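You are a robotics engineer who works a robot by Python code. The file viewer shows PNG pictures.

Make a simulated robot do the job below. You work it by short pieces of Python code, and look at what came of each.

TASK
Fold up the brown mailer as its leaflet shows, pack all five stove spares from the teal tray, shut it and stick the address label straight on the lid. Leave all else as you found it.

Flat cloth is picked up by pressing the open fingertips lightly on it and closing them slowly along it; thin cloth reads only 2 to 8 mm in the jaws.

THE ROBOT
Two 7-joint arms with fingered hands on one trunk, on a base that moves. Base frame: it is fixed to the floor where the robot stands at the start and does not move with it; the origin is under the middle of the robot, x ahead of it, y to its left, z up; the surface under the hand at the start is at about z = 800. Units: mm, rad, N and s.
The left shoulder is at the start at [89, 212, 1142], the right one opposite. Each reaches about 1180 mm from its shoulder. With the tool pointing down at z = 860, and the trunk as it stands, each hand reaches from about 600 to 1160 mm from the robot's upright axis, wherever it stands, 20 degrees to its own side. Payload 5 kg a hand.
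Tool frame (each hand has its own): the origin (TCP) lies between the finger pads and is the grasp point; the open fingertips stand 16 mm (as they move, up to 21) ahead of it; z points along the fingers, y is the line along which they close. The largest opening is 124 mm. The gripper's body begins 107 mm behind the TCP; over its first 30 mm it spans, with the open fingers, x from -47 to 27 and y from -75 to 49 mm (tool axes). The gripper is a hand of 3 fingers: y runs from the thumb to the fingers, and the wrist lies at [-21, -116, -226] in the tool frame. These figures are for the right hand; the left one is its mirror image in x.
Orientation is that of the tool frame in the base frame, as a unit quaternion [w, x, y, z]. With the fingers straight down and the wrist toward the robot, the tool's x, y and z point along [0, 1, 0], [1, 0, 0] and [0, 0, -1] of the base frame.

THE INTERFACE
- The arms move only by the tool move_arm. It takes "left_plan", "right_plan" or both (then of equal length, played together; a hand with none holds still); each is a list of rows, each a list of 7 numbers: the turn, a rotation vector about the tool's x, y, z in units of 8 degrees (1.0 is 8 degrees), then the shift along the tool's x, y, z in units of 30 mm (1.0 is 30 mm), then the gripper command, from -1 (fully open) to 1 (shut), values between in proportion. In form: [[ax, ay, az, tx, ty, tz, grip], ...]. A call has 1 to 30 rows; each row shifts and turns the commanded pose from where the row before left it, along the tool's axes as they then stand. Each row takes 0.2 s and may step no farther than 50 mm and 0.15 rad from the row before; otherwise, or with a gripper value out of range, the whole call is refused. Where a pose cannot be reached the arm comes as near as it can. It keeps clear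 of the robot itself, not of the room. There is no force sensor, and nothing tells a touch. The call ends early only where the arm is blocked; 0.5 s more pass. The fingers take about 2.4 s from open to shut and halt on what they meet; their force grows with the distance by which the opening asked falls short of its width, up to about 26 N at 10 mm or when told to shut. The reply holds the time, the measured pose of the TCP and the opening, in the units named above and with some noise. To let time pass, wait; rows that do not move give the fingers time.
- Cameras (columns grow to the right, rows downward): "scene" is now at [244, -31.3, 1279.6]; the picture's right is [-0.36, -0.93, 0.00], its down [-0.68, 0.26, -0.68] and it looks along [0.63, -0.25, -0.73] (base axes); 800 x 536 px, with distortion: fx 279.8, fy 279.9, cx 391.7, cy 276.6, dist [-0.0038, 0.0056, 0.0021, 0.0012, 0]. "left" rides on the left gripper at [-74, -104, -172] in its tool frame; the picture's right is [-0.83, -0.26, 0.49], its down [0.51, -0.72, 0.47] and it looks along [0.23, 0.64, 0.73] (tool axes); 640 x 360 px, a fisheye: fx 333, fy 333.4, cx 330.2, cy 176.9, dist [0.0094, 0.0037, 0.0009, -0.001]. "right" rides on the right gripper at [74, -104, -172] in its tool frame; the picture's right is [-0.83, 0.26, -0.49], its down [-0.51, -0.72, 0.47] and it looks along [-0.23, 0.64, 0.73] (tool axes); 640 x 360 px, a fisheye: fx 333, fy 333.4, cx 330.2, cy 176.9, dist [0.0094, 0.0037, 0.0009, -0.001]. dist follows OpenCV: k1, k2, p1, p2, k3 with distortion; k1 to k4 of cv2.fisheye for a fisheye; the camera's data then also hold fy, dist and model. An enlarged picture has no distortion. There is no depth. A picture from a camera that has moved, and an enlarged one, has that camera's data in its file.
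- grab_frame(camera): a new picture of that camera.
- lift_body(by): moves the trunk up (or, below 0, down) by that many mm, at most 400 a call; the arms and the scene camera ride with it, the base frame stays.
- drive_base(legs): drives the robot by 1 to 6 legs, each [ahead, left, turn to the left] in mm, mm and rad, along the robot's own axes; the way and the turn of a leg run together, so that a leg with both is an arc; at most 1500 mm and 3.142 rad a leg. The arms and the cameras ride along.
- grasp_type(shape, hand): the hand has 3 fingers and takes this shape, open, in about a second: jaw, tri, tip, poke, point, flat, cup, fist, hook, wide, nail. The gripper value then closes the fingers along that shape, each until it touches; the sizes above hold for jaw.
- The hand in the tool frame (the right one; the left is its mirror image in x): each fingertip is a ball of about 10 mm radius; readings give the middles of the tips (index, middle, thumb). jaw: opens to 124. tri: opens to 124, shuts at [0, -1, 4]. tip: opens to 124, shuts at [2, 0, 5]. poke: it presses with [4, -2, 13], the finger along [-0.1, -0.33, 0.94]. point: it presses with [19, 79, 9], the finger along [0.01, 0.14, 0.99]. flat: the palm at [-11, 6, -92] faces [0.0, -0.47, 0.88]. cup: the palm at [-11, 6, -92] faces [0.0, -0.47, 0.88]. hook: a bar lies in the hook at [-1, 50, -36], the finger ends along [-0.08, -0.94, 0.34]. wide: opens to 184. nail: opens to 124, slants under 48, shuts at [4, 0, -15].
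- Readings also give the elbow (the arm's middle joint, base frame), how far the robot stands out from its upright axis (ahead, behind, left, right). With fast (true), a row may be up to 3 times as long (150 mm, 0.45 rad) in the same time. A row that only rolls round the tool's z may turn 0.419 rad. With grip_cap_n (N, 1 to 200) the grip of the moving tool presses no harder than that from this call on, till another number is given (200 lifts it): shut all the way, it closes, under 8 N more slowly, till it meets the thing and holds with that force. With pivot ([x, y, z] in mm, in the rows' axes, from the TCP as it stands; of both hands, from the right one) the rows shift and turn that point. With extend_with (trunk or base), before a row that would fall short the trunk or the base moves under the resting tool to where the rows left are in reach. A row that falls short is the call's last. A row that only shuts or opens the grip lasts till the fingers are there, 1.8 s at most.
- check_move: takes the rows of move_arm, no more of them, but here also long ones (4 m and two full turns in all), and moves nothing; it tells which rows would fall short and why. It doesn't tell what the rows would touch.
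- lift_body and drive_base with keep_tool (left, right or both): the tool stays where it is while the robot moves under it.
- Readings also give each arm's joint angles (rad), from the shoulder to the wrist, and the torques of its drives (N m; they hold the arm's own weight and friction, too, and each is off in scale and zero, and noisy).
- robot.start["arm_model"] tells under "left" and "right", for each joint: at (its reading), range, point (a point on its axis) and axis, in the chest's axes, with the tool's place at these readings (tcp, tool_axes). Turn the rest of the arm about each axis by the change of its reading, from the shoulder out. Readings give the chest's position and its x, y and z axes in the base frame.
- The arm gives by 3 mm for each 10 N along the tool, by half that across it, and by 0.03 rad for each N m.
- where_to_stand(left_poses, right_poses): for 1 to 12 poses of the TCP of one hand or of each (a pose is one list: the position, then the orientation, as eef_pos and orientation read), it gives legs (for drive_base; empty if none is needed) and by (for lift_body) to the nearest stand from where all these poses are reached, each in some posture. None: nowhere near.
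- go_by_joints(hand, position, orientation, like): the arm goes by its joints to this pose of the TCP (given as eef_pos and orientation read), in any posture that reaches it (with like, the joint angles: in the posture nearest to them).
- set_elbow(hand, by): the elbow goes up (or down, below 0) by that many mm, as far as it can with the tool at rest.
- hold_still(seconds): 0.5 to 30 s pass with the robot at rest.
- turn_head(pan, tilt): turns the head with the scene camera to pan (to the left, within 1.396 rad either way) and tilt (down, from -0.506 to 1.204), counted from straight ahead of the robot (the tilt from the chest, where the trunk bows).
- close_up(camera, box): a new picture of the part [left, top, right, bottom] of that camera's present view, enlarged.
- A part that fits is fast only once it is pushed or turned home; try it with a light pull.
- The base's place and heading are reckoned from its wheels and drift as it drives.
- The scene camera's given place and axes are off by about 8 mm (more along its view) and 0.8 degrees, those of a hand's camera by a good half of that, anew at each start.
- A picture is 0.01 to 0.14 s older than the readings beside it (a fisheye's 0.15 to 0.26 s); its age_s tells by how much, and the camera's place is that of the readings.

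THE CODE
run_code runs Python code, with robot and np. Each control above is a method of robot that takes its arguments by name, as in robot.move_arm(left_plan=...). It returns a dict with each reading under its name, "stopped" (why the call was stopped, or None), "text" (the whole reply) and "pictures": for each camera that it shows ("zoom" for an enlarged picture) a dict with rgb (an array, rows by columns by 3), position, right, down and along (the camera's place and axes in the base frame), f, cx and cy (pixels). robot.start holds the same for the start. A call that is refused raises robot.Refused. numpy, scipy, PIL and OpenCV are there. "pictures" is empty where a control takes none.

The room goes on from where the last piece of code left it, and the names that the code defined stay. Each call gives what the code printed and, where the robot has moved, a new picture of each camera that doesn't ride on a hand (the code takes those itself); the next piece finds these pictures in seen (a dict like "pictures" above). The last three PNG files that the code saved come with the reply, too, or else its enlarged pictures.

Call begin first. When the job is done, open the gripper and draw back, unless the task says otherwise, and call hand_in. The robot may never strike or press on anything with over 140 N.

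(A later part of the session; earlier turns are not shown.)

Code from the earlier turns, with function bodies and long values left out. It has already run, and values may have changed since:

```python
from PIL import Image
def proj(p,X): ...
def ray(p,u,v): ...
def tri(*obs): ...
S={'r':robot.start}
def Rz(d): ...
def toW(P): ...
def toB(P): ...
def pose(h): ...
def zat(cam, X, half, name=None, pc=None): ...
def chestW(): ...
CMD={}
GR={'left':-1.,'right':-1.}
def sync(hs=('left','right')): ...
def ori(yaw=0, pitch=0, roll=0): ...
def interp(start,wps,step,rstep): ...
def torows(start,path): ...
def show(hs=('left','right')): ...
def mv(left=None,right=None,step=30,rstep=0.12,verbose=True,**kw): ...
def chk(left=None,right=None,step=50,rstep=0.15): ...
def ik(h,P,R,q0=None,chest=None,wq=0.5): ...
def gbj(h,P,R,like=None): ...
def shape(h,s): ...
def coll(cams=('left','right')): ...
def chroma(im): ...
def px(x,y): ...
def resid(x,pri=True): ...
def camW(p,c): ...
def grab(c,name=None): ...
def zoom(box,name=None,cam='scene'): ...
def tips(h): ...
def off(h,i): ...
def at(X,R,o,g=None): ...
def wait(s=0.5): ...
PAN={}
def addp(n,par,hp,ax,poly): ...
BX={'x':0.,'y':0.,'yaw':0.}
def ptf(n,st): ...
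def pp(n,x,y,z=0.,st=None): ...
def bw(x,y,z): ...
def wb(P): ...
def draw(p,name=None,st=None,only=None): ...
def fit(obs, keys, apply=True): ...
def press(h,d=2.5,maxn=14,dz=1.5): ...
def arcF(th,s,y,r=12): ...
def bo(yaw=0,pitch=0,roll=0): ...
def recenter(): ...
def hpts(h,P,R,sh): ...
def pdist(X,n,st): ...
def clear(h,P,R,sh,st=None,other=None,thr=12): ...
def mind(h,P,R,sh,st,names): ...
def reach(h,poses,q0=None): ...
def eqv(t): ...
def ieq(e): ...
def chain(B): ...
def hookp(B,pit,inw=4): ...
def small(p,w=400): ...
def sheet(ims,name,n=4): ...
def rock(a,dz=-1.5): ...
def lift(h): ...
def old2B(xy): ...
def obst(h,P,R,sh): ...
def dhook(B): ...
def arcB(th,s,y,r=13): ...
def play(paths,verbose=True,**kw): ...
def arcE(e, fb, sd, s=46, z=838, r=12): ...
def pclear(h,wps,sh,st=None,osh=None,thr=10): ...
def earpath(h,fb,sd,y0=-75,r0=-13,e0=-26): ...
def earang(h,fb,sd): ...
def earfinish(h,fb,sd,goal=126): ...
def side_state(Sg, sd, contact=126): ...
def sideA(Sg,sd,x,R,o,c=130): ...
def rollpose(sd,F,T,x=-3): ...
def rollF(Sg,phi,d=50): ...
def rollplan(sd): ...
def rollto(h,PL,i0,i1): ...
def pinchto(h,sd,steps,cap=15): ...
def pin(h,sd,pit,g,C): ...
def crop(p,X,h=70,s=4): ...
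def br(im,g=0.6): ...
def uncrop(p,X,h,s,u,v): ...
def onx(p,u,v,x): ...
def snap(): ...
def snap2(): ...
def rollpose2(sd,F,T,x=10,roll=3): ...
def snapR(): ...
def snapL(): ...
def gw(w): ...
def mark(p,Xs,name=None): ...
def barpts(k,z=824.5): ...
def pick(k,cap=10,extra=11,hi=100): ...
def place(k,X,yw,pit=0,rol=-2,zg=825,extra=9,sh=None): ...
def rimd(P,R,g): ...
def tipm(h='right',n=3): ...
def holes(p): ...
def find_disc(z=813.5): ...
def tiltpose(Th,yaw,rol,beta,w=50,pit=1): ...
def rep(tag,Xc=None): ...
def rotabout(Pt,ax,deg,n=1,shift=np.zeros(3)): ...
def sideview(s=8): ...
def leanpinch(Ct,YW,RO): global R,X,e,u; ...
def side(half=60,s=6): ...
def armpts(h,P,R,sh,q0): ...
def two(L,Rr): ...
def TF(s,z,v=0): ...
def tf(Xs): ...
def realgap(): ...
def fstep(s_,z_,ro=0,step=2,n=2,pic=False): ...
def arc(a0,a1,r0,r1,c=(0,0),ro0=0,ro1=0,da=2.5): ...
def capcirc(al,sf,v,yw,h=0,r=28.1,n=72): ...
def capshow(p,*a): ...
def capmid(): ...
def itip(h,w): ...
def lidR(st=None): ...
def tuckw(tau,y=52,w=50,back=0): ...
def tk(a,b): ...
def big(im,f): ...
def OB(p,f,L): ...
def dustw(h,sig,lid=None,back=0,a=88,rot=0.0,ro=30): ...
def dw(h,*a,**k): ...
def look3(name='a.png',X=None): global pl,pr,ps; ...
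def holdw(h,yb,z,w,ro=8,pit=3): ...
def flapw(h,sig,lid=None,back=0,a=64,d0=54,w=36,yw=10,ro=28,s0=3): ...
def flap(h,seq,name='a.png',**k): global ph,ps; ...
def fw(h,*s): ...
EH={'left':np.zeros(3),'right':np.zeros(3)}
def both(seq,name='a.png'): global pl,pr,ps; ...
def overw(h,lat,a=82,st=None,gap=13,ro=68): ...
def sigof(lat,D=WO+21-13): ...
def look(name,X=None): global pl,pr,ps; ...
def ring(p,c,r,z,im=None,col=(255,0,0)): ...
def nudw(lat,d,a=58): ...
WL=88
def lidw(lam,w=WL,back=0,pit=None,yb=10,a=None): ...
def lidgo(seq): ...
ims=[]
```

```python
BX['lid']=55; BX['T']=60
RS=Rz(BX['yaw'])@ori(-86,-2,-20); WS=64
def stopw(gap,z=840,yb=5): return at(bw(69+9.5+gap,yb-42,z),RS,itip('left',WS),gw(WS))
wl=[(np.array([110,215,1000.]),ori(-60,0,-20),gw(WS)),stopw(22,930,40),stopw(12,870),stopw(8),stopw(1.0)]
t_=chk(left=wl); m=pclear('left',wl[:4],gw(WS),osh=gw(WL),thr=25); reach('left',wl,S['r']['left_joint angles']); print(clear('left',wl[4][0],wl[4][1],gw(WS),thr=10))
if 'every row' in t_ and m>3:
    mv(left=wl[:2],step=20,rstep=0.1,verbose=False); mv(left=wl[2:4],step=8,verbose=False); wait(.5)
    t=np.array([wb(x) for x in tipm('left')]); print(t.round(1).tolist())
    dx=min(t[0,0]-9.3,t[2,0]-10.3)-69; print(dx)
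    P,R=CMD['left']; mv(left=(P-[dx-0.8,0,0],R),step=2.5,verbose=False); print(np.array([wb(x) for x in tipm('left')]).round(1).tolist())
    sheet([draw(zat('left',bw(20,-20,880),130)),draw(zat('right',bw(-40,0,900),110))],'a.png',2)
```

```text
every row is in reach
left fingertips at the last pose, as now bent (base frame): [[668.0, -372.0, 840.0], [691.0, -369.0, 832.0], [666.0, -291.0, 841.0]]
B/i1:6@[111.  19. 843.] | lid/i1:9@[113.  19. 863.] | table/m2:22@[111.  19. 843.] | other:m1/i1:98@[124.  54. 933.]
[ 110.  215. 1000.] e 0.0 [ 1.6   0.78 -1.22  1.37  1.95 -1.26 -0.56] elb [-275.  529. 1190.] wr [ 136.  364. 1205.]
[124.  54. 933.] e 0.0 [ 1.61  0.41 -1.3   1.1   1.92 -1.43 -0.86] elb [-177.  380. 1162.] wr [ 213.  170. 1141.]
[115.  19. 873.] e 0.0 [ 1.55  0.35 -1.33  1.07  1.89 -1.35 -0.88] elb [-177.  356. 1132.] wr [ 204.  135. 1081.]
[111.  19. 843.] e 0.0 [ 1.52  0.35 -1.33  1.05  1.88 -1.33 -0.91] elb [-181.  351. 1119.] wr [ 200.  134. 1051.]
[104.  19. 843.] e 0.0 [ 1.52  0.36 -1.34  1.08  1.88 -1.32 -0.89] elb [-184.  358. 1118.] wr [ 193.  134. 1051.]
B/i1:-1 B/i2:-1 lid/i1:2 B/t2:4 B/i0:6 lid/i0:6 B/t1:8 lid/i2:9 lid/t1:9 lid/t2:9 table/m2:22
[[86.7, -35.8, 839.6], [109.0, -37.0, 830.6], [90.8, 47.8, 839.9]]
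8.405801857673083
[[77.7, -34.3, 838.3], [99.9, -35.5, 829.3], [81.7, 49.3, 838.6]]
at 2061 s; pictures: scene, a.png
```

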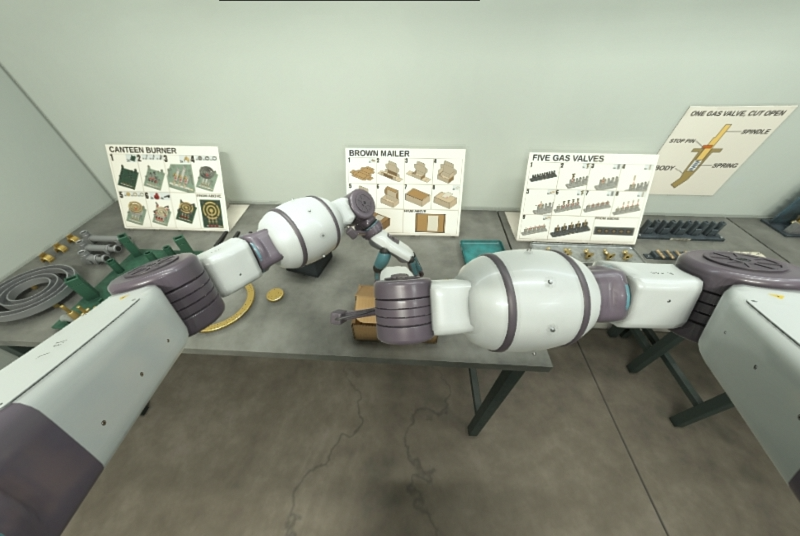

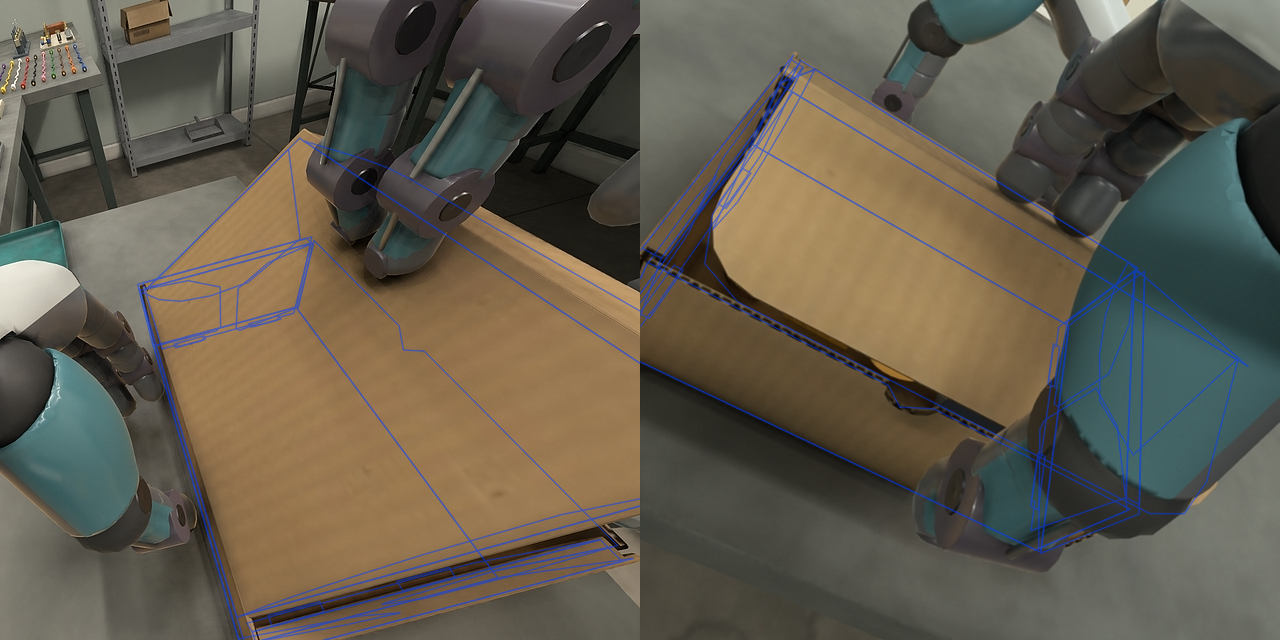

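```python
import inspect
print(BX)
print(tips('right'),tips('left'))
print(GR, EH)
```

```text
{'x': 17.24588476374723, 'y': 11.8, 'yaw': 0.8890093168502659, 'F': 89.92092591251077, 'B': 89.74142583222111, 'lid': 55, 'T': 60, 'Dl': 94, 'eFl': 88.88790103962586, 'eBl': 86.8010247644215, 'eFr': 98.37378670325388, 'eBr': 91.84044456381505, 'Dr': 90, 'Sr': 89, 'Ur': 92, 'Ir': 87, 'Sl': 89, 'Ul': 93, 'Il': 86}
[[  -2.14   23.    947.57]
 [  -2.77   -2.22  947.33]
 [-109.96   13.    933.15]] [[ 95.43 -21.31 838.36]
 [117.73 -22.16 829.37]
 [ 98.19  62.32 838.67]]
{'left': -0.032258064516129004, 'right': -0.4193548387096775} {'left': array([ 0.27, -2.7 ,  0.45]), 'right': array([-1.58, -1.48, -1.  ])}
at 2061 s; pictures: none, as the robot has not moved
```

```python
pl=grab('left'); pr=grab('right'); ps=grab('scene')
sheet([draw(pl),draw(pr)],'a.png',2)
sheet([draw(zat('scene',bw(-20,0,890),190)),draw(zat('left',bw(-20,0,920),150))],'b.png',2)
for n in ['T','lid','F','Dl','Dr']:
    print(n,PAN[n][3][:, :2].round(1).tolist())
print(PAN.keys())
print(pp('T',266,0),pp('T',328,0),pp('lid',136,0),pp('F',-67.5,0), bw(-67.5,0,869.5))
```

```text
T [[266.0, -92.5], [311.0, -92.5], [324.0, -87.0], [329.0, -74.0], [329.0, 74.0], [324.0, 87.0], [311.0, 92.5], [266.0, 92.5]]
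lid [[136.0, -97.5], [266.0, -97.5], [266.0, 97.5], [136.0, 97.5]]
F [[-67.5, -105.5], [-136.0, -105.5], [-136.0, -10.0], [-126.0, 0.0], [-136.0, 10.0], [-136.0, 105.5], [-67.5, 105.5]]
Dl [[138.0, 97.5], [141.0, 112.0], [150.0, 127.0], [168.0, 143.0], [194.0, 157.5], [239.0, 157.5], [259.0, 97.5]]
Dr [[138.0, -97.5], [141.0, -112.0], [150.0, -127.0], [168.0, -143.0], [194.0, -157.5], [239.0, -157.5], [259.0, -97.5]]
dict_keys(['base', 'F', 'B', 'lid', 'T', 'eFl', 'eBl', 'Sl', 'Ul', 'Il', 'Dl', 'slotla', 'slotlb', 'eFr', 'eBr', 'Sr', 'Ur', 'Ir', 'Dr', 'slotra', 'slotrb'])
[-21.09  11.21 945.54] [-77.39  10.33 919.6 ] [ 85.05  12.85 870.5 ] [-50.25  10.75 802.  ] [-50.25  10.75 869.5 ]
at 2061 s; pictures: a.png, b.png
```

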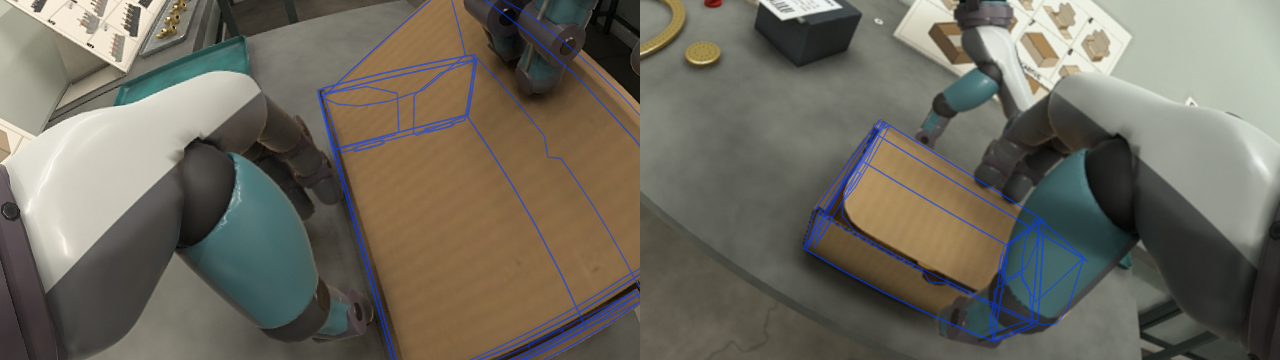

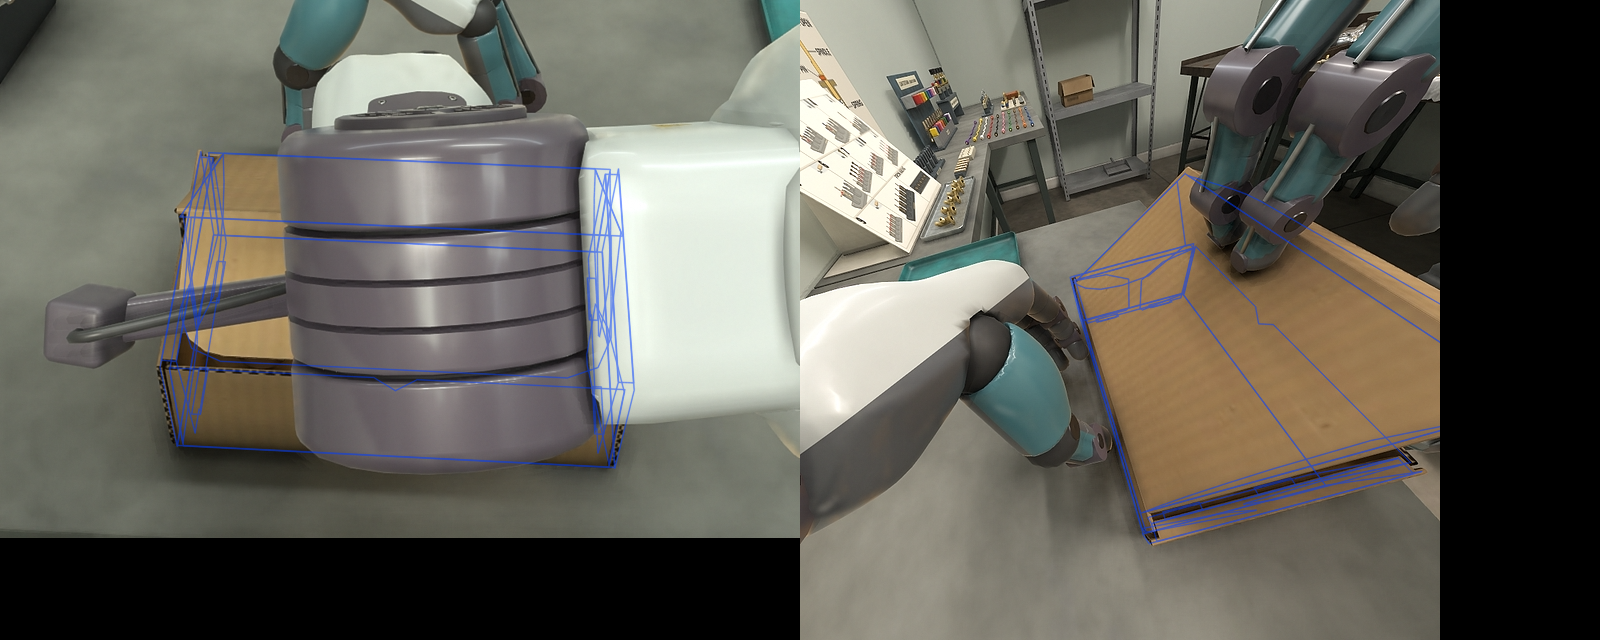

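```python
print(np.array(S['r']['right_fingertips']), itip('right',88), S['r'].get('right_opening'))
def tuckstate():
    T=tips('right'); H=bw(67.5,0,869.0); Rb=Rz(BX['yaw'])
    I=Rb.T@(T[0]-H); M=Rb.T@(T[1]-H); Th=Rb.T@(T[2]-H)
    ph=min(np.degrees(np.arctan2(X[2],-X[0])-np.arcsin(10.8/np.hypot(X[0],X[2]))) for X in (I,M))
    C=130*np.array([-np.cos(np.radians(ph)),np.sin(np.radians(ph))]); d=Th[[0,2]]-C; L=np.linalg.norm(d)
    ang=np.degrees(np.arctan2(-d[1],-d[0])+np.arcsin(11.8/L))   # below -x
    tipx=C+62*np.array([-np.cos(np.radians(ang)),-np.sin(np.radians(ang))])
    print(f'phi {ph:.1f} tau {ang+ph:.1f} s {np.sqrt(L*L-11.8**2):.1f} a {np.hypot(I[0],I[2]):.1f} tip(from hinge) {tipx.round(1)} thumb z {T[2][2]:.1f}')
    return ph,ang+ph
tuckstate()
for w,p in [(88,9),(70,9),(56,9),(50,10),(45,15),(40,20),(36,24),(32,28),(30,32)]:
    (P,R,g),st=lidw(55,w=w,pit=p,a=118)
    th=P+R@np.array([0,-(w+21)/2,3.5]); print(w,p,P.round(1),th.round(1),clear('right',P,R,g,st,(CMD['left'][0],CMD['left'][1],GR['left']),12))
print(chk(right=[lidw(55,w=w,pit=p,a=118)[0] for w,p in [(50,10),(32,28),(30,34)]]))
```

```text
[[  8.   53.9   5.5]
 [-17.2  52.8   5.6]
 [ -0.1 -55.    2.7]] [ 8.3 54.   4.7] None
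phi 36.5 tau 52.2 s 90.3 a 117.0 tip(from hinge) [-164.2   60.5] thumb z 933.1
88 9 [-59.   12.3 943.8] [-112.3   11.5  931.8] lid/i2:-1 lid/m2:-1 T/i2:3 T/i1:4 T/m2:4 lid/i1:4 other:i0/m1:101 table/t2:122
70 9 [-50.1  12.5 945.2] [-94.5  11.8 934.6] lid/m2:-2 lid/i2:-1 T/i2:3 T/m2:3 T/i1:5 lid/i1:5 T/t2:11 other:i0/m1:100 table/t2:125
56 9 [-43.2  12.6 946.3] [-80.7  12.  936.8] lid/i2:-2 lid/m2:-2 T/m2:2 T/i2:3 T/i1:6 T/t2:6 lid/i1:6 other:cam/i0:99 table/t2:127
50 10 [-40.3  12.6 946.1] [-74.6  12.1 936.5] lid/i2:-2 lid/m2:-2 T/i2:2 T/m2:2 T/t2:3 T/i1:6 lid/i1:6 other:cam/i0:98 table/t2:127
45 15 [-37.6  12.6 943.7] [-68.5  12.2 931.8] T/t2:-4 lid/m2:-3 lid/i2:-2 T/m2:1 T/i2:2 T/i1:5 lid/i1:5 other:i0/m1:101 table/t2:122
40 20 [-34.8  12.7 941.8] [-62.2  12.3 928. ] T/t2:-10 lid/m2:-3 lid/i2:-2 T/m2:1 T/i2:2 T/i1:5 lid/i1:5 T/t1:11 other:i0/m1:103 table/t2:118
36 24 [-32.5  12.7 940.5] [-57.1  12.3 925.7] T/t2:-9 lid/i2:-3 lid/m2:-3 T/m2:1 T/i2:2 T/i1:4 lid/i1:4 T/t1:6 other:i0/m2:103 table/t2:116
32 28 [-30.1  12.8 939.5] [-51.9  12.4 924. ] T/t2:-11 lid/m2:-4 lid/i2:-3 T/m2:1 T/i2:2 T/t1:2 T/i1:4 lid/i1:4 other:i0/m2:103 table/t2:115
30 32 [-28.7  12.8 938.3] [-48.4  12.5 921.9] T/t2:-10 lid/m2:-4 lid/i2:-3 T/t1:-2 T/m2:1 T/i2:2 T/i1:3 lid/i1:3 other:i0/m2:103 table/t2:113
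every row is in reach
right fingertips at the last pose, as now bent (base frame): [[589.0, -334.0, 963.0], [591.0, -358.0, 963.0], [498.0, -350.0, 904.0]]
every row is in reach
right fingertips at the last pose, as now bent (base frame): [[589.0, -334.0, 963.0], [591.0, -358.0, 963.0], [498.0, -350.0, 904.0]]
at 2061 s; pictures: scene
```

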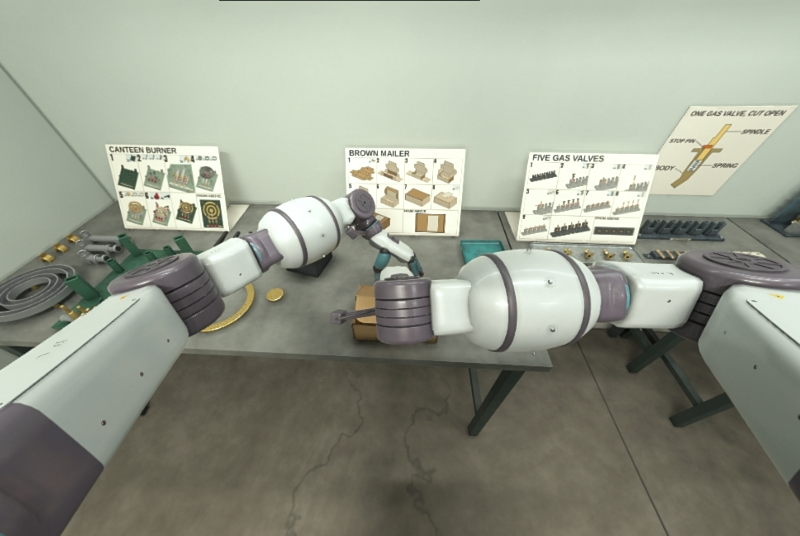

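```python
def tgo(seq,show=True):
    ws=[]
    for lam,w,p,a in seq:
        w_=lidw(lam,w=w,pit=p,a=a)[0]; ws.append((w_[0]-EH['right'],w_[1],w_[2]))
    mv(right=ws,step=1000,verbose=False); wait(.5)
    print(seq[-1],tips('right').round(1).tolist(),(pose('right')[0]-CMD['right'][0]).round(1))
    ph,tau=tuckstate(); BX['lid']=90-ph
    if tau>60: BX['T']=tau
    if show:
        ims.append(draw(zat('right',bw(-50,20,900),130))); ims.append(draw(zat('scene',bw(-30,40,890),130)))
ims=[]
tgo([(55,w,9,118) for w in (83,78,73,68,63,58,54)])
tgo([(55,50,10,118),(55,47.5,12.5,118),(55,45,15,118),(55,42.5,17.5,118),(55,40,20,118)])
sheet(ims,'a.png',2)
```

```text
(55, 54, 9, 118) [[-4.1, 23.0, 947.7], [-3.2, -2.5, 948.2], [-69.5, 13.2, 939.2]] [ 0.6 -1.2 -0.3]
phi 36.4 tau 57.8 s 48.6 a 118.6 tip(from hinge) [-162.4   54.4] thumb z 939.2
(55, 40, 20, 118) [[-4.9, 23.2, 948.7], [-5.1, -1.0, 948.8], [-58.1, 13.2, 931.1]] [-0.2 -0.4  0.3]
phi 36.4 tau 74.7 s 39.4 a 119.8 tip(from hinge) [-153.3   38.8] thumb z 931.1
at 2066 s; pictures: scene, a.png
```

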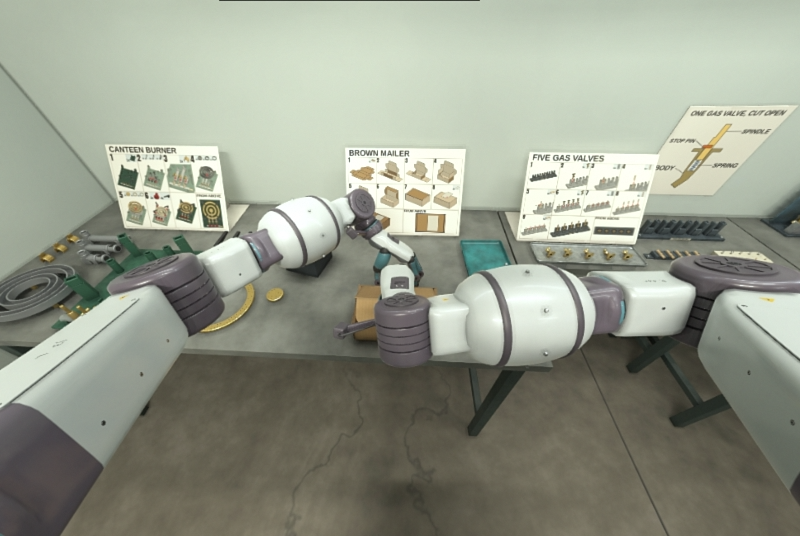

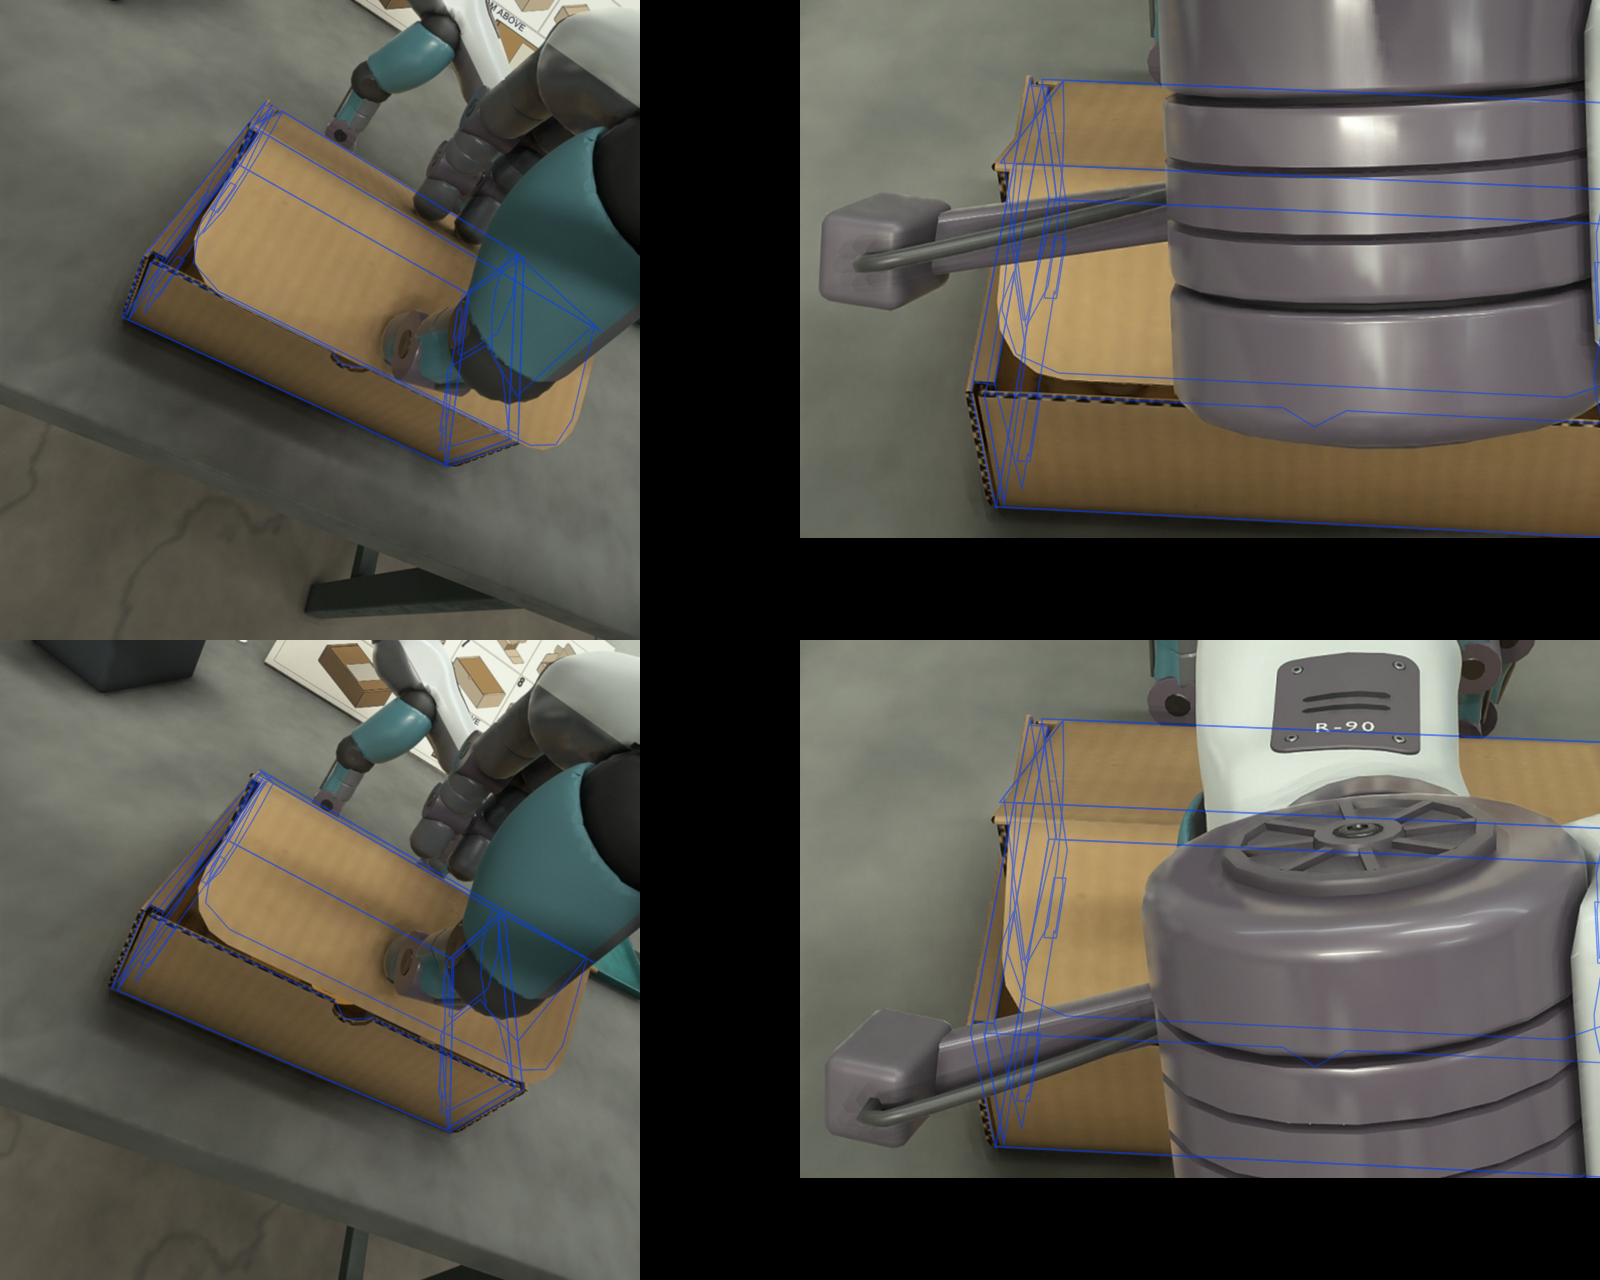

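```python
p1=zat('right',bw(-50,20,900),130); p2=zat('scene',bw(-30,70,890),90); p3=zat('left',bw(-10,30,910),130)
Image.fromarray(big(p1['rgb'],2)).save('a.png'); Image.fromarray(draw(p2)).save('b.png'); Image.fromarray(big(draw(p3),2)).save('c.png')
print(p1['rgb'].shape,p2['rgb'].shape,p3['rgb'].shape)
```

```text
(640, 640, 3) (538, 800, 3) (640, 640, 3)
at 2066 s; pictures: a.png, b.png, c.png
```

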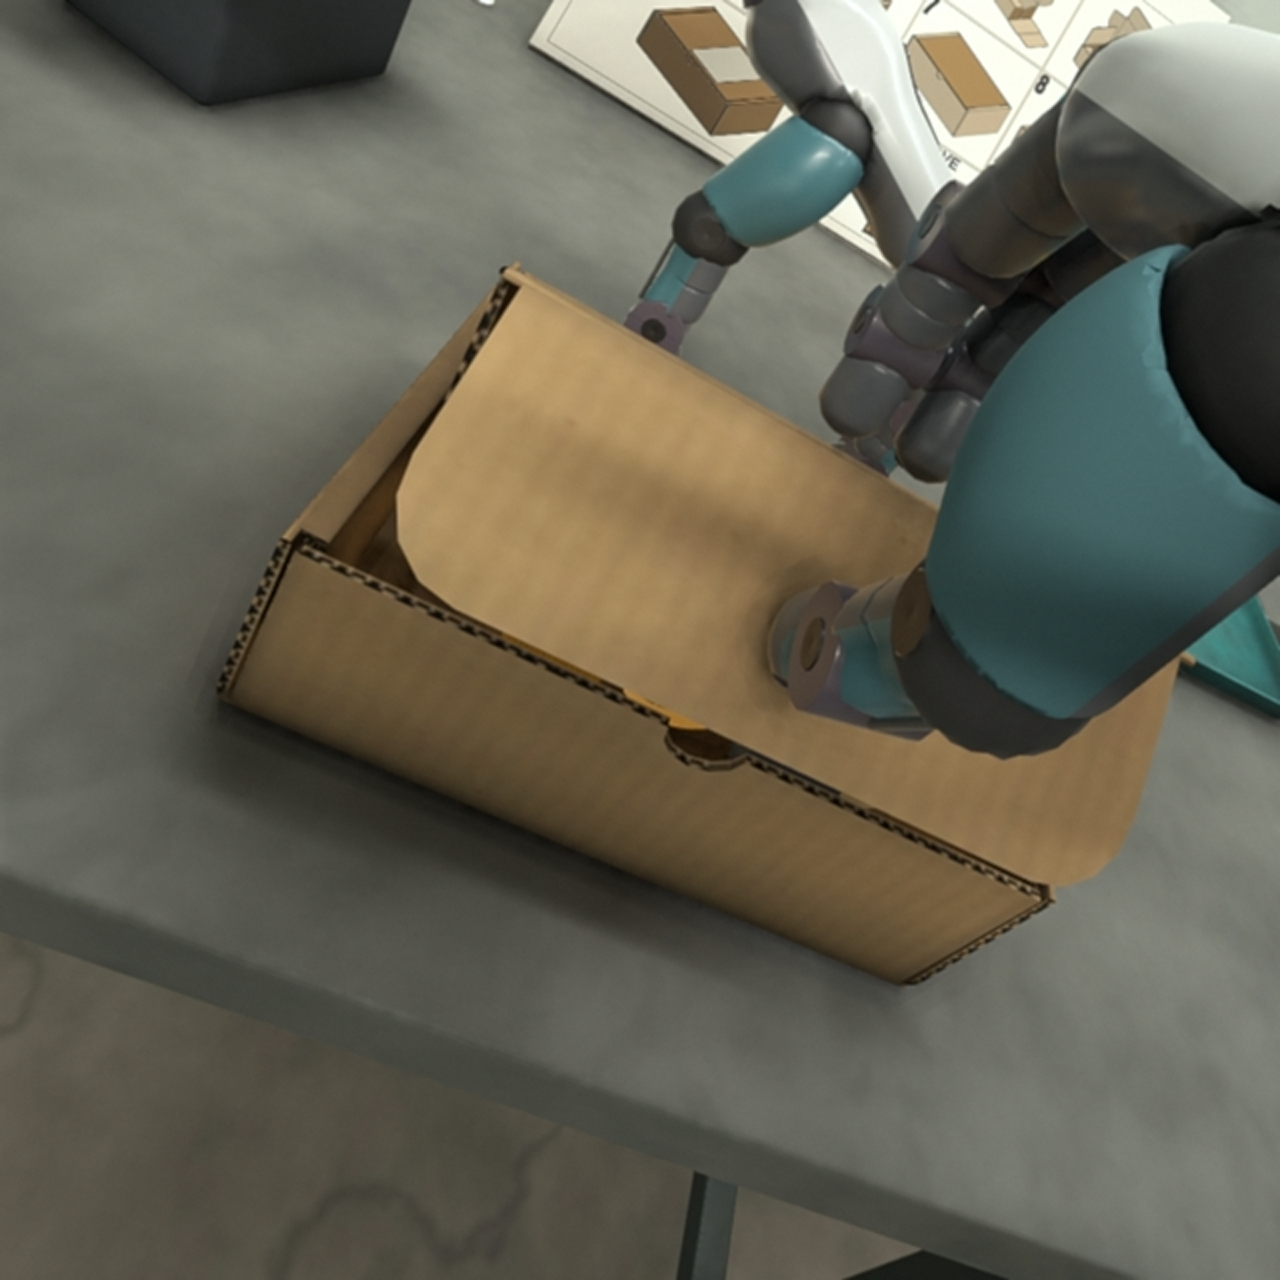

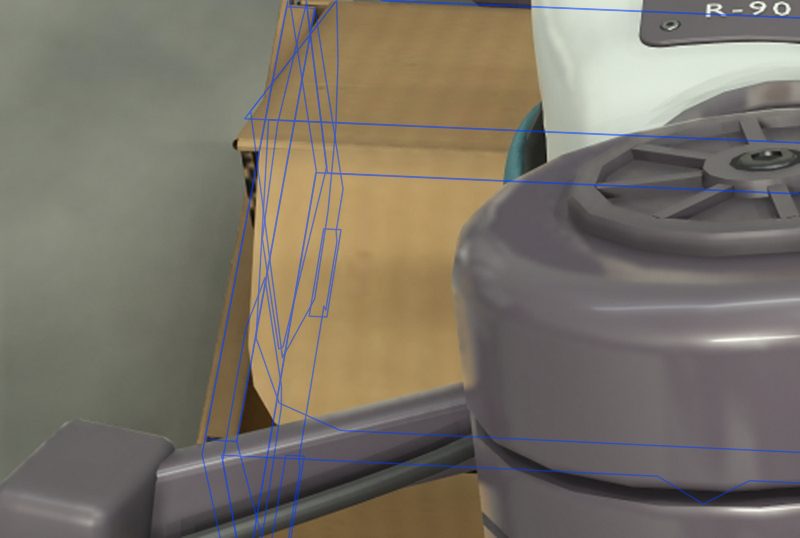

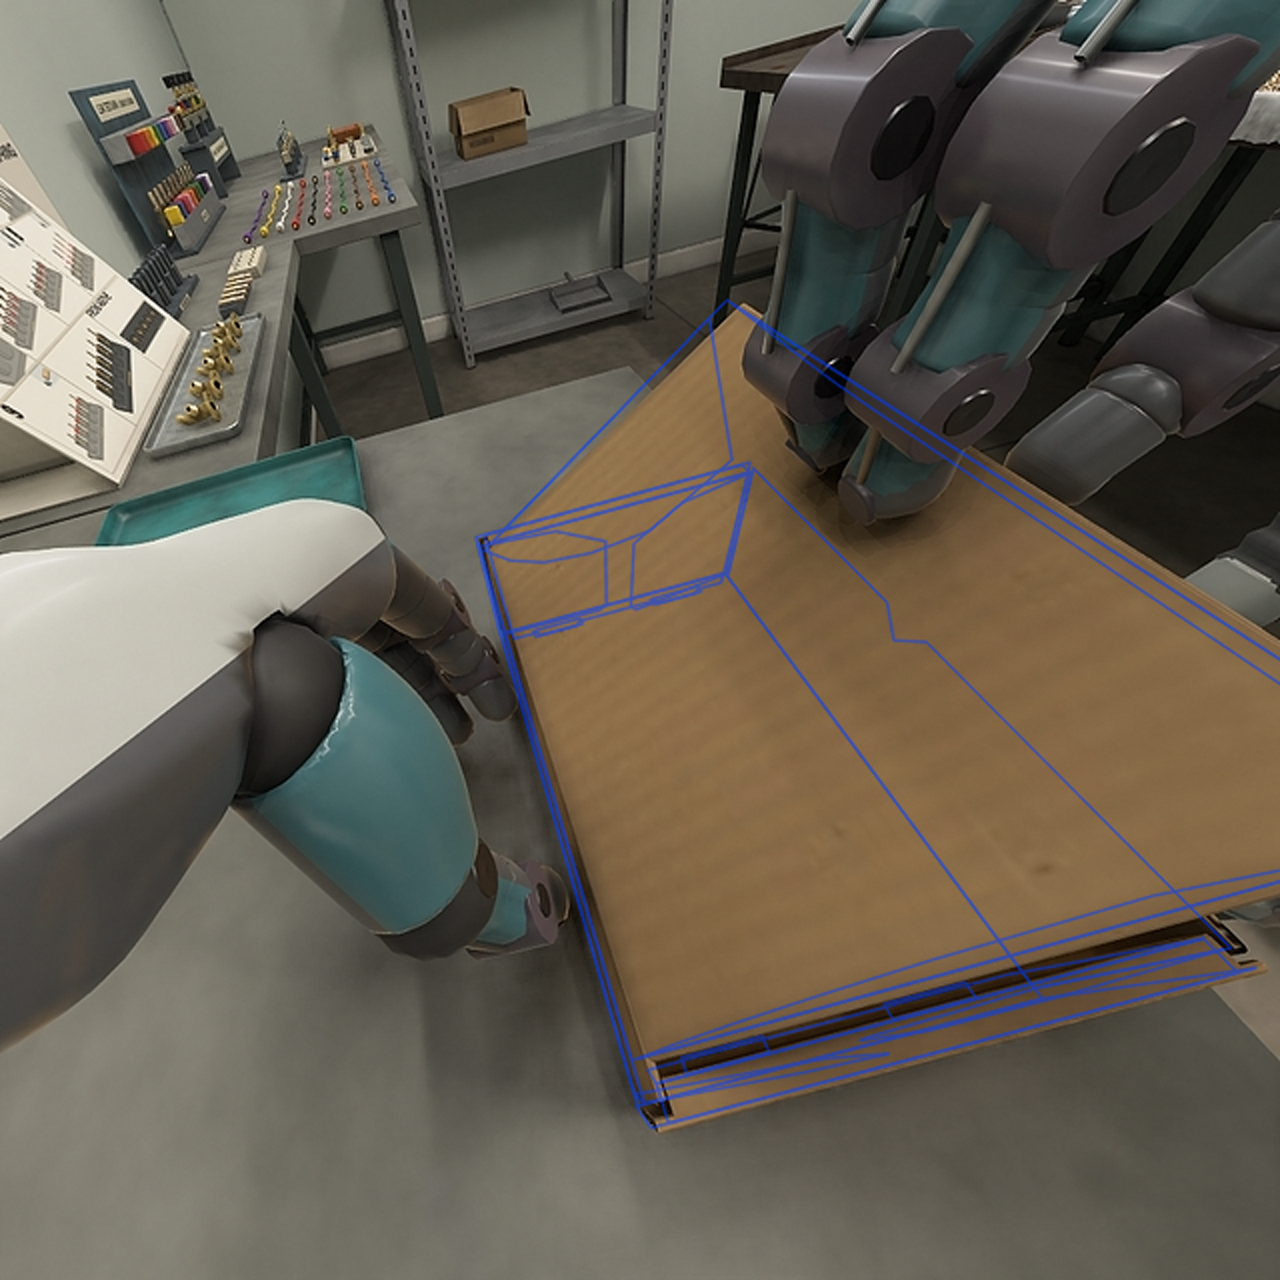

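```python
ob=OB(p1,2,[(512,272,'lid',266,97.5),(397,495,'T',311,92.5),(399,538,'T',324,87),(417,580,'T',329,74)])+OB(p2,1,[(240,143,'lid',266,97.5),(253,385,'T',324,87)])+OB(p3,2,[(742,307,'lid',266,-97.5)])
fit(ob,['lid','T'])
print(pp('T',266,0),pp('T',328,0))
X=tips('right'); print([ (pdist(X,n,BX)).round(1) for n in ('lid','T')])
R_,t_=ptf('T',BX); print('thumb in T',R_.T@(X[2]-t_))
R_,t_=ptf('lid',BX); print('idx in lid',R_.T@(X[0]-t_))
```

```text
{'lid': 55.9, 'T': 55.1} res [2.16 6.69 0.75 6.11 0.84 7.25 3.28]
[-22.3   11.19 943.81] [-80.24  10.29 921.78]
[array([12.9, 12.7, 37. ]), array([17.2, 16.7, -0.2])]
thumb in T [304.01   2.55  -0.8 ]
idx in lid [254.26  11.78 -13.95]
at 2066 s; pictures: none, as the robot has not moved
```

```python
def ony(p,u,v,yb):
    r=ray(p,u,v); o=p['position']; n=Rz(BX['yaw'])[:,1]; t=(n@(bw(0,yb,0)-o))/(n@r); return o+t*r
for uv in [(1175,665),(1148,775),(1127,840),(1098,873),(1055,887)]:
    print(uv,[wb(ony(p1,uv[0]/2,uv[1]/2,y)).round(1) for y in (-92.5,-88)])
print('crease',wb(pp('T',266,0)))
for T in (60,65,70,75,80):
    st=dict(BX); st['T']=T; st['lid']=57
    print(T,wb(pp('T',266,0,0,st)).round(1),wb(pp('T',328,0,0,st)).round(1),(proj(p1,np.array([pp('T',328,y,0,st) for y in (60,0,-60)]))*2).round().tolist(), pdist(X,'T',st).round(1))
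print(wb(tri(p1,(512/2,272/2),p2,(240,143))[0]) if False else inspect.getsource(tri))
```

```text
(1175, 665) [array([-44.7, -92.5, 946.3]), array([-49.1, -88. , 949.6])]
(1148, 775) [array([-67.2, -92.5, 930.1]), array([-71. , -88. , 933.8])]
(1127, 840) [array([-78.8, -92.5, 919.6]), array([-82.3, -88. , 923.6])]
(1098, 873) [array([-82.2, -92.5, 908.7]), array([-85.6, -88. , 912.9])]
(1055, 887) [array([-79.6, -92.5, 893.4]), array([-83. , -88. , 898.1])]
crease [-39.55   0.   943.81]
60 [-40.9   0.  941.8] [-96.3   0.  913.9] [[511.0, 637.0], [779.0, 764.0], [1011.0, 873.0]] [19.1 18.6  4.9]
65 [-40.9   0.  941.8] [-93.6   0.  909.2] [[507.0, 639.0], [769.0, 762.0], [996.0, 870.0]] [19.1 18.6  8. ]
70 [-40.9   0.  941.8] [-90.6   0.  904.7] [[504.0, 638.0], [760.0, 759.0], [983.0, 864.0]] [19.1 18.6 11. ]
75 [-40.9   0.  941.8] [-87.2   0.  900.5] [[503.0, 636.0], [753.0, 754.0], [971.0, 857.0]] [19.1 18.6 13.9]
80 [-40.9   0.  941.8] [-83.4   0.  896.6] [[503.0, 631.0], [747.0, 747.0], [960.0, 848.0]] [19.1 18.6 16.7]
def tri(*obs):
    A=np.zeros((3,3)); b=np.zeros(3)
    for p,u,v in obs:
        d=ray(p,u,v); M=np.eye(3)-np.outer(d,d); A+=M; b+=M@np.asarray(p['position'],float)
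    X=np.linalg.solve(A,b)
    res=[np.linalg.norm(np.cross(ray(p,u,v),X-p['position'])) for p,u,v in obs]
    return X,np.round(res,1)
at 2066 s; pictures: none, as the robot has not moved
```

```python
FT=np.array(S['r']['right_fingertips']); print(FT,GR)
def gripw(ph,tau,s,a=118,yb=10,gapI=10.8):
    c,sn=np.cos(np.radians(ph)),np.sin(np.radians(ph)); d=np.array([-c,sn]); n=np.array([sn,c])
    an=np.radians(tau-ph); t=np.array([-np.cos(an),-np.sin(an)]); nt=np.array([-np.sin(an),np.cos(an)])
    I=a*d+gapI*n; Th=130*d+s*t+11.8*nt; v=I-Th; L=np.linalg.norm(v)
    dz=FT[0,2]-FT[2,2]; w=np.sqrt(L*L-dz*dz)-(FT[0,1]-FT[2,1]-W0)
    pit=np.degrees(np.arctan2(v[1],v[0])+np.arcsin(dz/L))
    R=Rz(BX['yaw'])@ori(0,pit,0); o=np.array([8.3,FT[0,1]+(w-W0)/2,FT[0,2]])
    P,R,g=at(bw(67.5+I[0],yb,869+I[1]),R,o,gw(w))
    return (P-EH['right'],R,g),(round(w,1),round(pit,1),bw(67.5+Th[0],0,869+Th[1]).round(1))
W0=40
for a in [(36.4,74.7,39.4,119.8),(36.4,80,37,119),(36.4,85,35,118),(36.4,90,33,117),(36.4,95,32,116),(36.4,100,31,115),(36.4,105,30,114),(36.4,108,30,114),(25,106,30,114)]:
    w_,i=gripw(*a); print(a,i,w_[0].round(1))
print(CMD['right'][0])
```

```text
[[  9.   28.8   4.4]
 [-15.2  28.3   3.9]
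 [ -0.2 -27.4   3. ]] {'left': -0.032258064516129004, 'right': 0.3548387096774194}
(36.4, 74.7, 39.4, 119.8) (np.float64(39.6), np.float64(20.1), array([-58.1,  10.6, 931. ])) [-32.1  14.2 944.1]
(36.4, 80, 37, 119) (np.float64(37.5), np.float64(22.4), array([-54.8,  10.7, 929.2])) [-30.2  14.2 942.9]
(36.4, 85, 35, 118) (np.float64(35.8), np.float64(24.2), array([-51.9,  10.7, 927.7])) [-28.4  14.2 941.8]
(36.4, 90, 33, 117) (np.float64(34.1), np.float64(25.7), array([-49. ,  10.8, 926.6])) [-26.7  14.3 940.9]
(36.4, 95, 32, 116) (np.float64(33.2), np.float64(27.5), array([-46.6,  10.8, 925. ])) [-25.2  14.3 939.7]
(36.4, 100, 31, 115) (np.float64(32.1), np.float64(29.2), array([-44.2,  10.8, 923.6])) [-23.7  14.3 938.7]
(36.4, 105, 30, 114) (np.float64(30.9), np.float64(30.7), array([-41.8,  10.9, 922.5])) [-22.1  14.3 937.8]
(36.4, 108, 30, 114) (np.float64(30.4), np.float64(32.7), array([-40.5,  10.9, 921.4])) [-21.6  14.4 937.1]
(25, 106, 30, 114) (np.float64(30.7), np.float64(42.7), array([-49.4,  10.8, 896.2])) [-33.2  14.2 914.8]
[-33.19  14.17 942.75]
at 2066 s; pictures: none, as the robot has not moved
```

```python
def ggo(seq):
    mv(right=[gripw(*a)[0] for a in seq],step=1000,verbose=False); wait(.5)
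    print(seq[-1],tips('right').round(1).tolist(),(pose('right')[0]-CMD['right'][0]).round(1))
    ph,tau=tuckstate(); BX['lid']=90-ph; BX['T']=tau
    global p1,p2,p3
    p1=zat('right',bw(-50,10,900),130); p2=zat('scene',bw(-30,70,890),90); p3=zat('left',bw(-10,30,910),130)
    Image.fromarray(big(draw(p1,only=['T','F','lid']),1.5)).save('a.png'); sheet([draw(p2,only=['T','F','lid']),draw(p3,only=['F','lid'])],'b.png',2)
ggo([(36.4,79,37.5,119),(36.4,83,35.5,118),(36.4,87,34,117),(36.4,92,32,116)])
```

```text
(36.4, 92, 32, 116) [[-0.5, 24.9, 946.9], [1.2, 1.5, 947.9], [-51.4, 15.9, 924.2]] [-0.4  1.5 -0. ]
phi 37.1 tau 90.0 s 38.2 a 115.3 tip(from hinge) [-141.    29.1] thumb z 924.2
at 2068 s; pictures: scene, a.png, b.png
```

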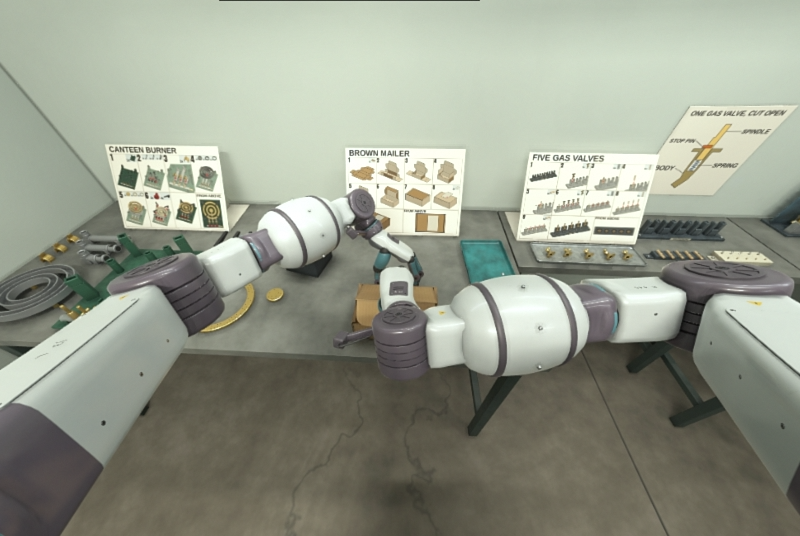

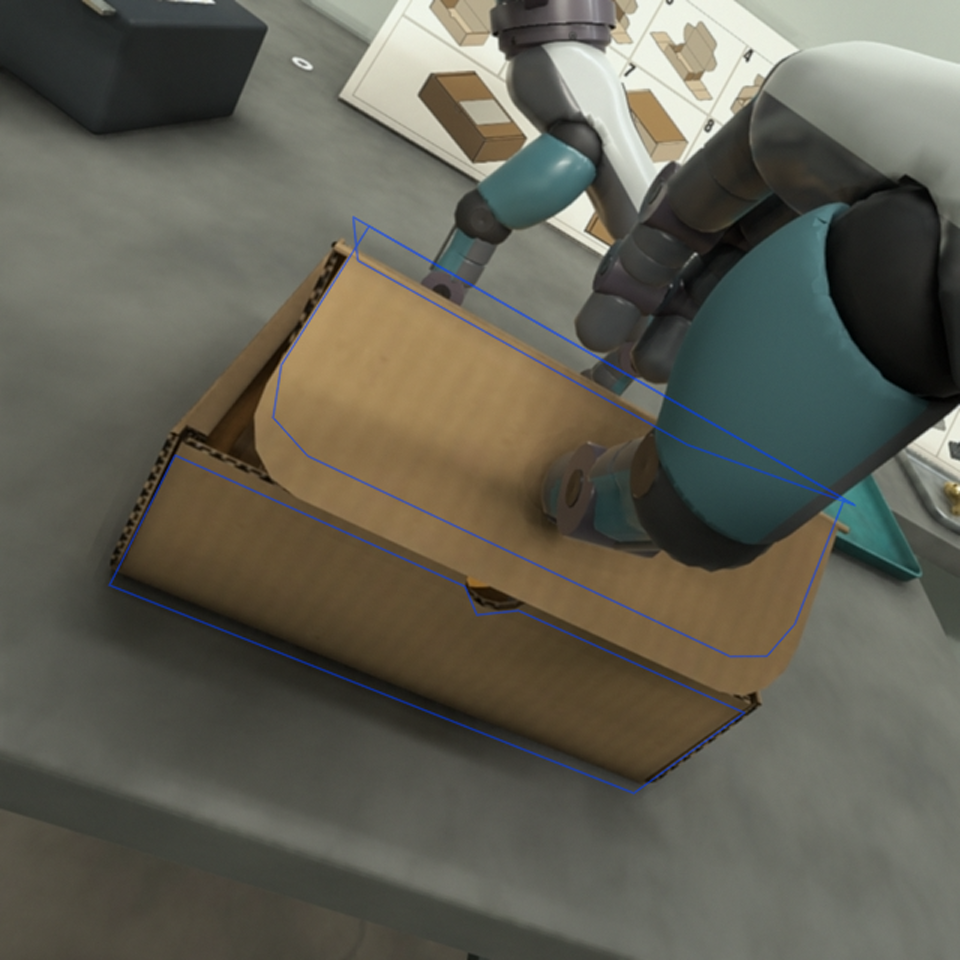

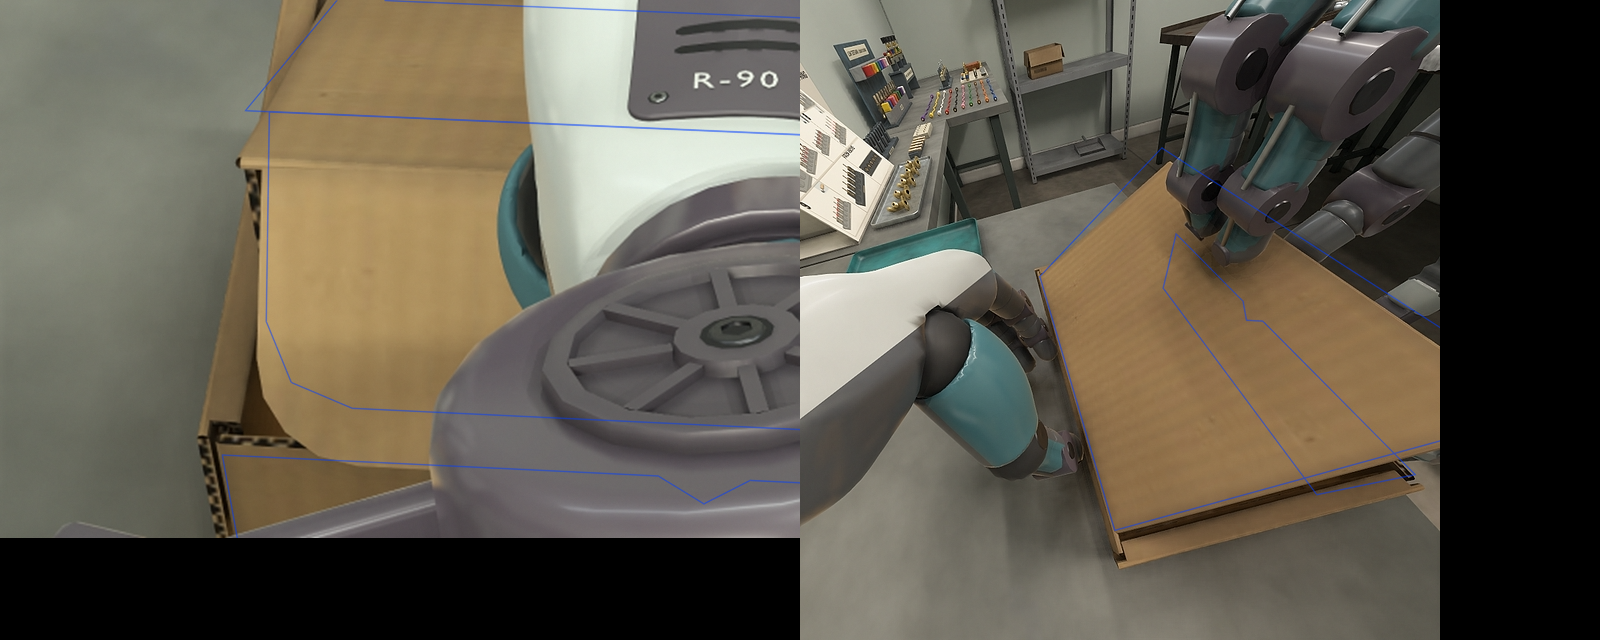

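```python
ob=OB(p1,1.5,[(186,432,'F',-136,105.5),(750,701,'F',-136,-105.5),(122,573,'F',-67.5,105.5),(647,779,'F',-67.5,-105.5)])+OB(p2,1,[(216,440,'F',-136,105.5)])
fit(ob,['x','y','yaw'],apply=True)
ob=OB(p1,1.5,[(340,243,'lid',266,97.5),(848,529,'lid',266,-97.5)])+OB(p2,1,[(241,160,'lid',266,97.5)])+OB(p3,1,[(370,163,'lid',266,-97.5)])
fit(ob,['lid'])
X=tips('right')
for T in (75,80,85,90,95):
    st=dict(BX); st['T']=T
    print(T,wb(pp('T',266,0,0,st)).round(1),wb(pp('T',328,0,0,st)).round(1),(proj(p1,np.array([pp('T',328,y,0,st) for y in (60,0,-60)]))*1.5).round().tolist(),proj(p2,pp('T',328,60,0,st)).round(), pdist(X,'T',st).round(1))
print([wb(t).round(1) for t in tips('left')], [wb(t).round(1) for t in X])
print(np.array(S['r']['right_fingertips']))
```

```text
{'x': 22.2, 'y': 10.5, 'yaw': 0.7} res [3.47 2.25 0.34 4.97 3.41]
{'lid': 58.7} res [2.09 3.62 3.25 5.64]
75 [-42.9   0.  938.6] [-88.  -0. 896.] [[340.0, 512.0], [530.0, 599.0], [695.0, 676.0]] [419. 457.] [21.  22.7  9.6]
80 [-42.9  -0.  938.6] [-84.1  -0.  892.2] [[340.0, 509.0], [525.0, 595.0], [686.0, 669.0]] [422. 451.] [21.  22.7 12.3]
85 [-42.9   0.  938.6] [-79.9  -0.  888.8] [[340.0, 504.0], [521.0, 588.0], [678.0, 662.0]] [426. 444.] [21.  22.7 15. ]
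90 [-42.9  -0.  938.6] [-75.4  -0.  885.8] [[342.0, 499.0], [517.0, 581.0], [672.0, 653.0]] [429. 435.] [21.  22.7 17.5]
95 [-42.9  -0.  938.6] [-70.7  -0.  883.2] [[344.0, 492.0], [515.0, 573.0], [666.0, 644.0]] [432. 423.] [21.  22.7 19.9]
[array([ 74.2, -33.6, 837.6]), array([ 95.2, -33.8, 829.6]), array([ 76.5,  50.9, 838.9])] [array([-22.5,  14.6, 946.9]), array([-21.1,  -8.8, 947.9]), array([-73.6,   6.3, 924.2])]
[[  8.7  26.    5. ]
 [-14.7  27.6   4.7]
 [  0.5 -29.9   4.1]]
at 2068 s; pictures: none, as the robot has not moved
```

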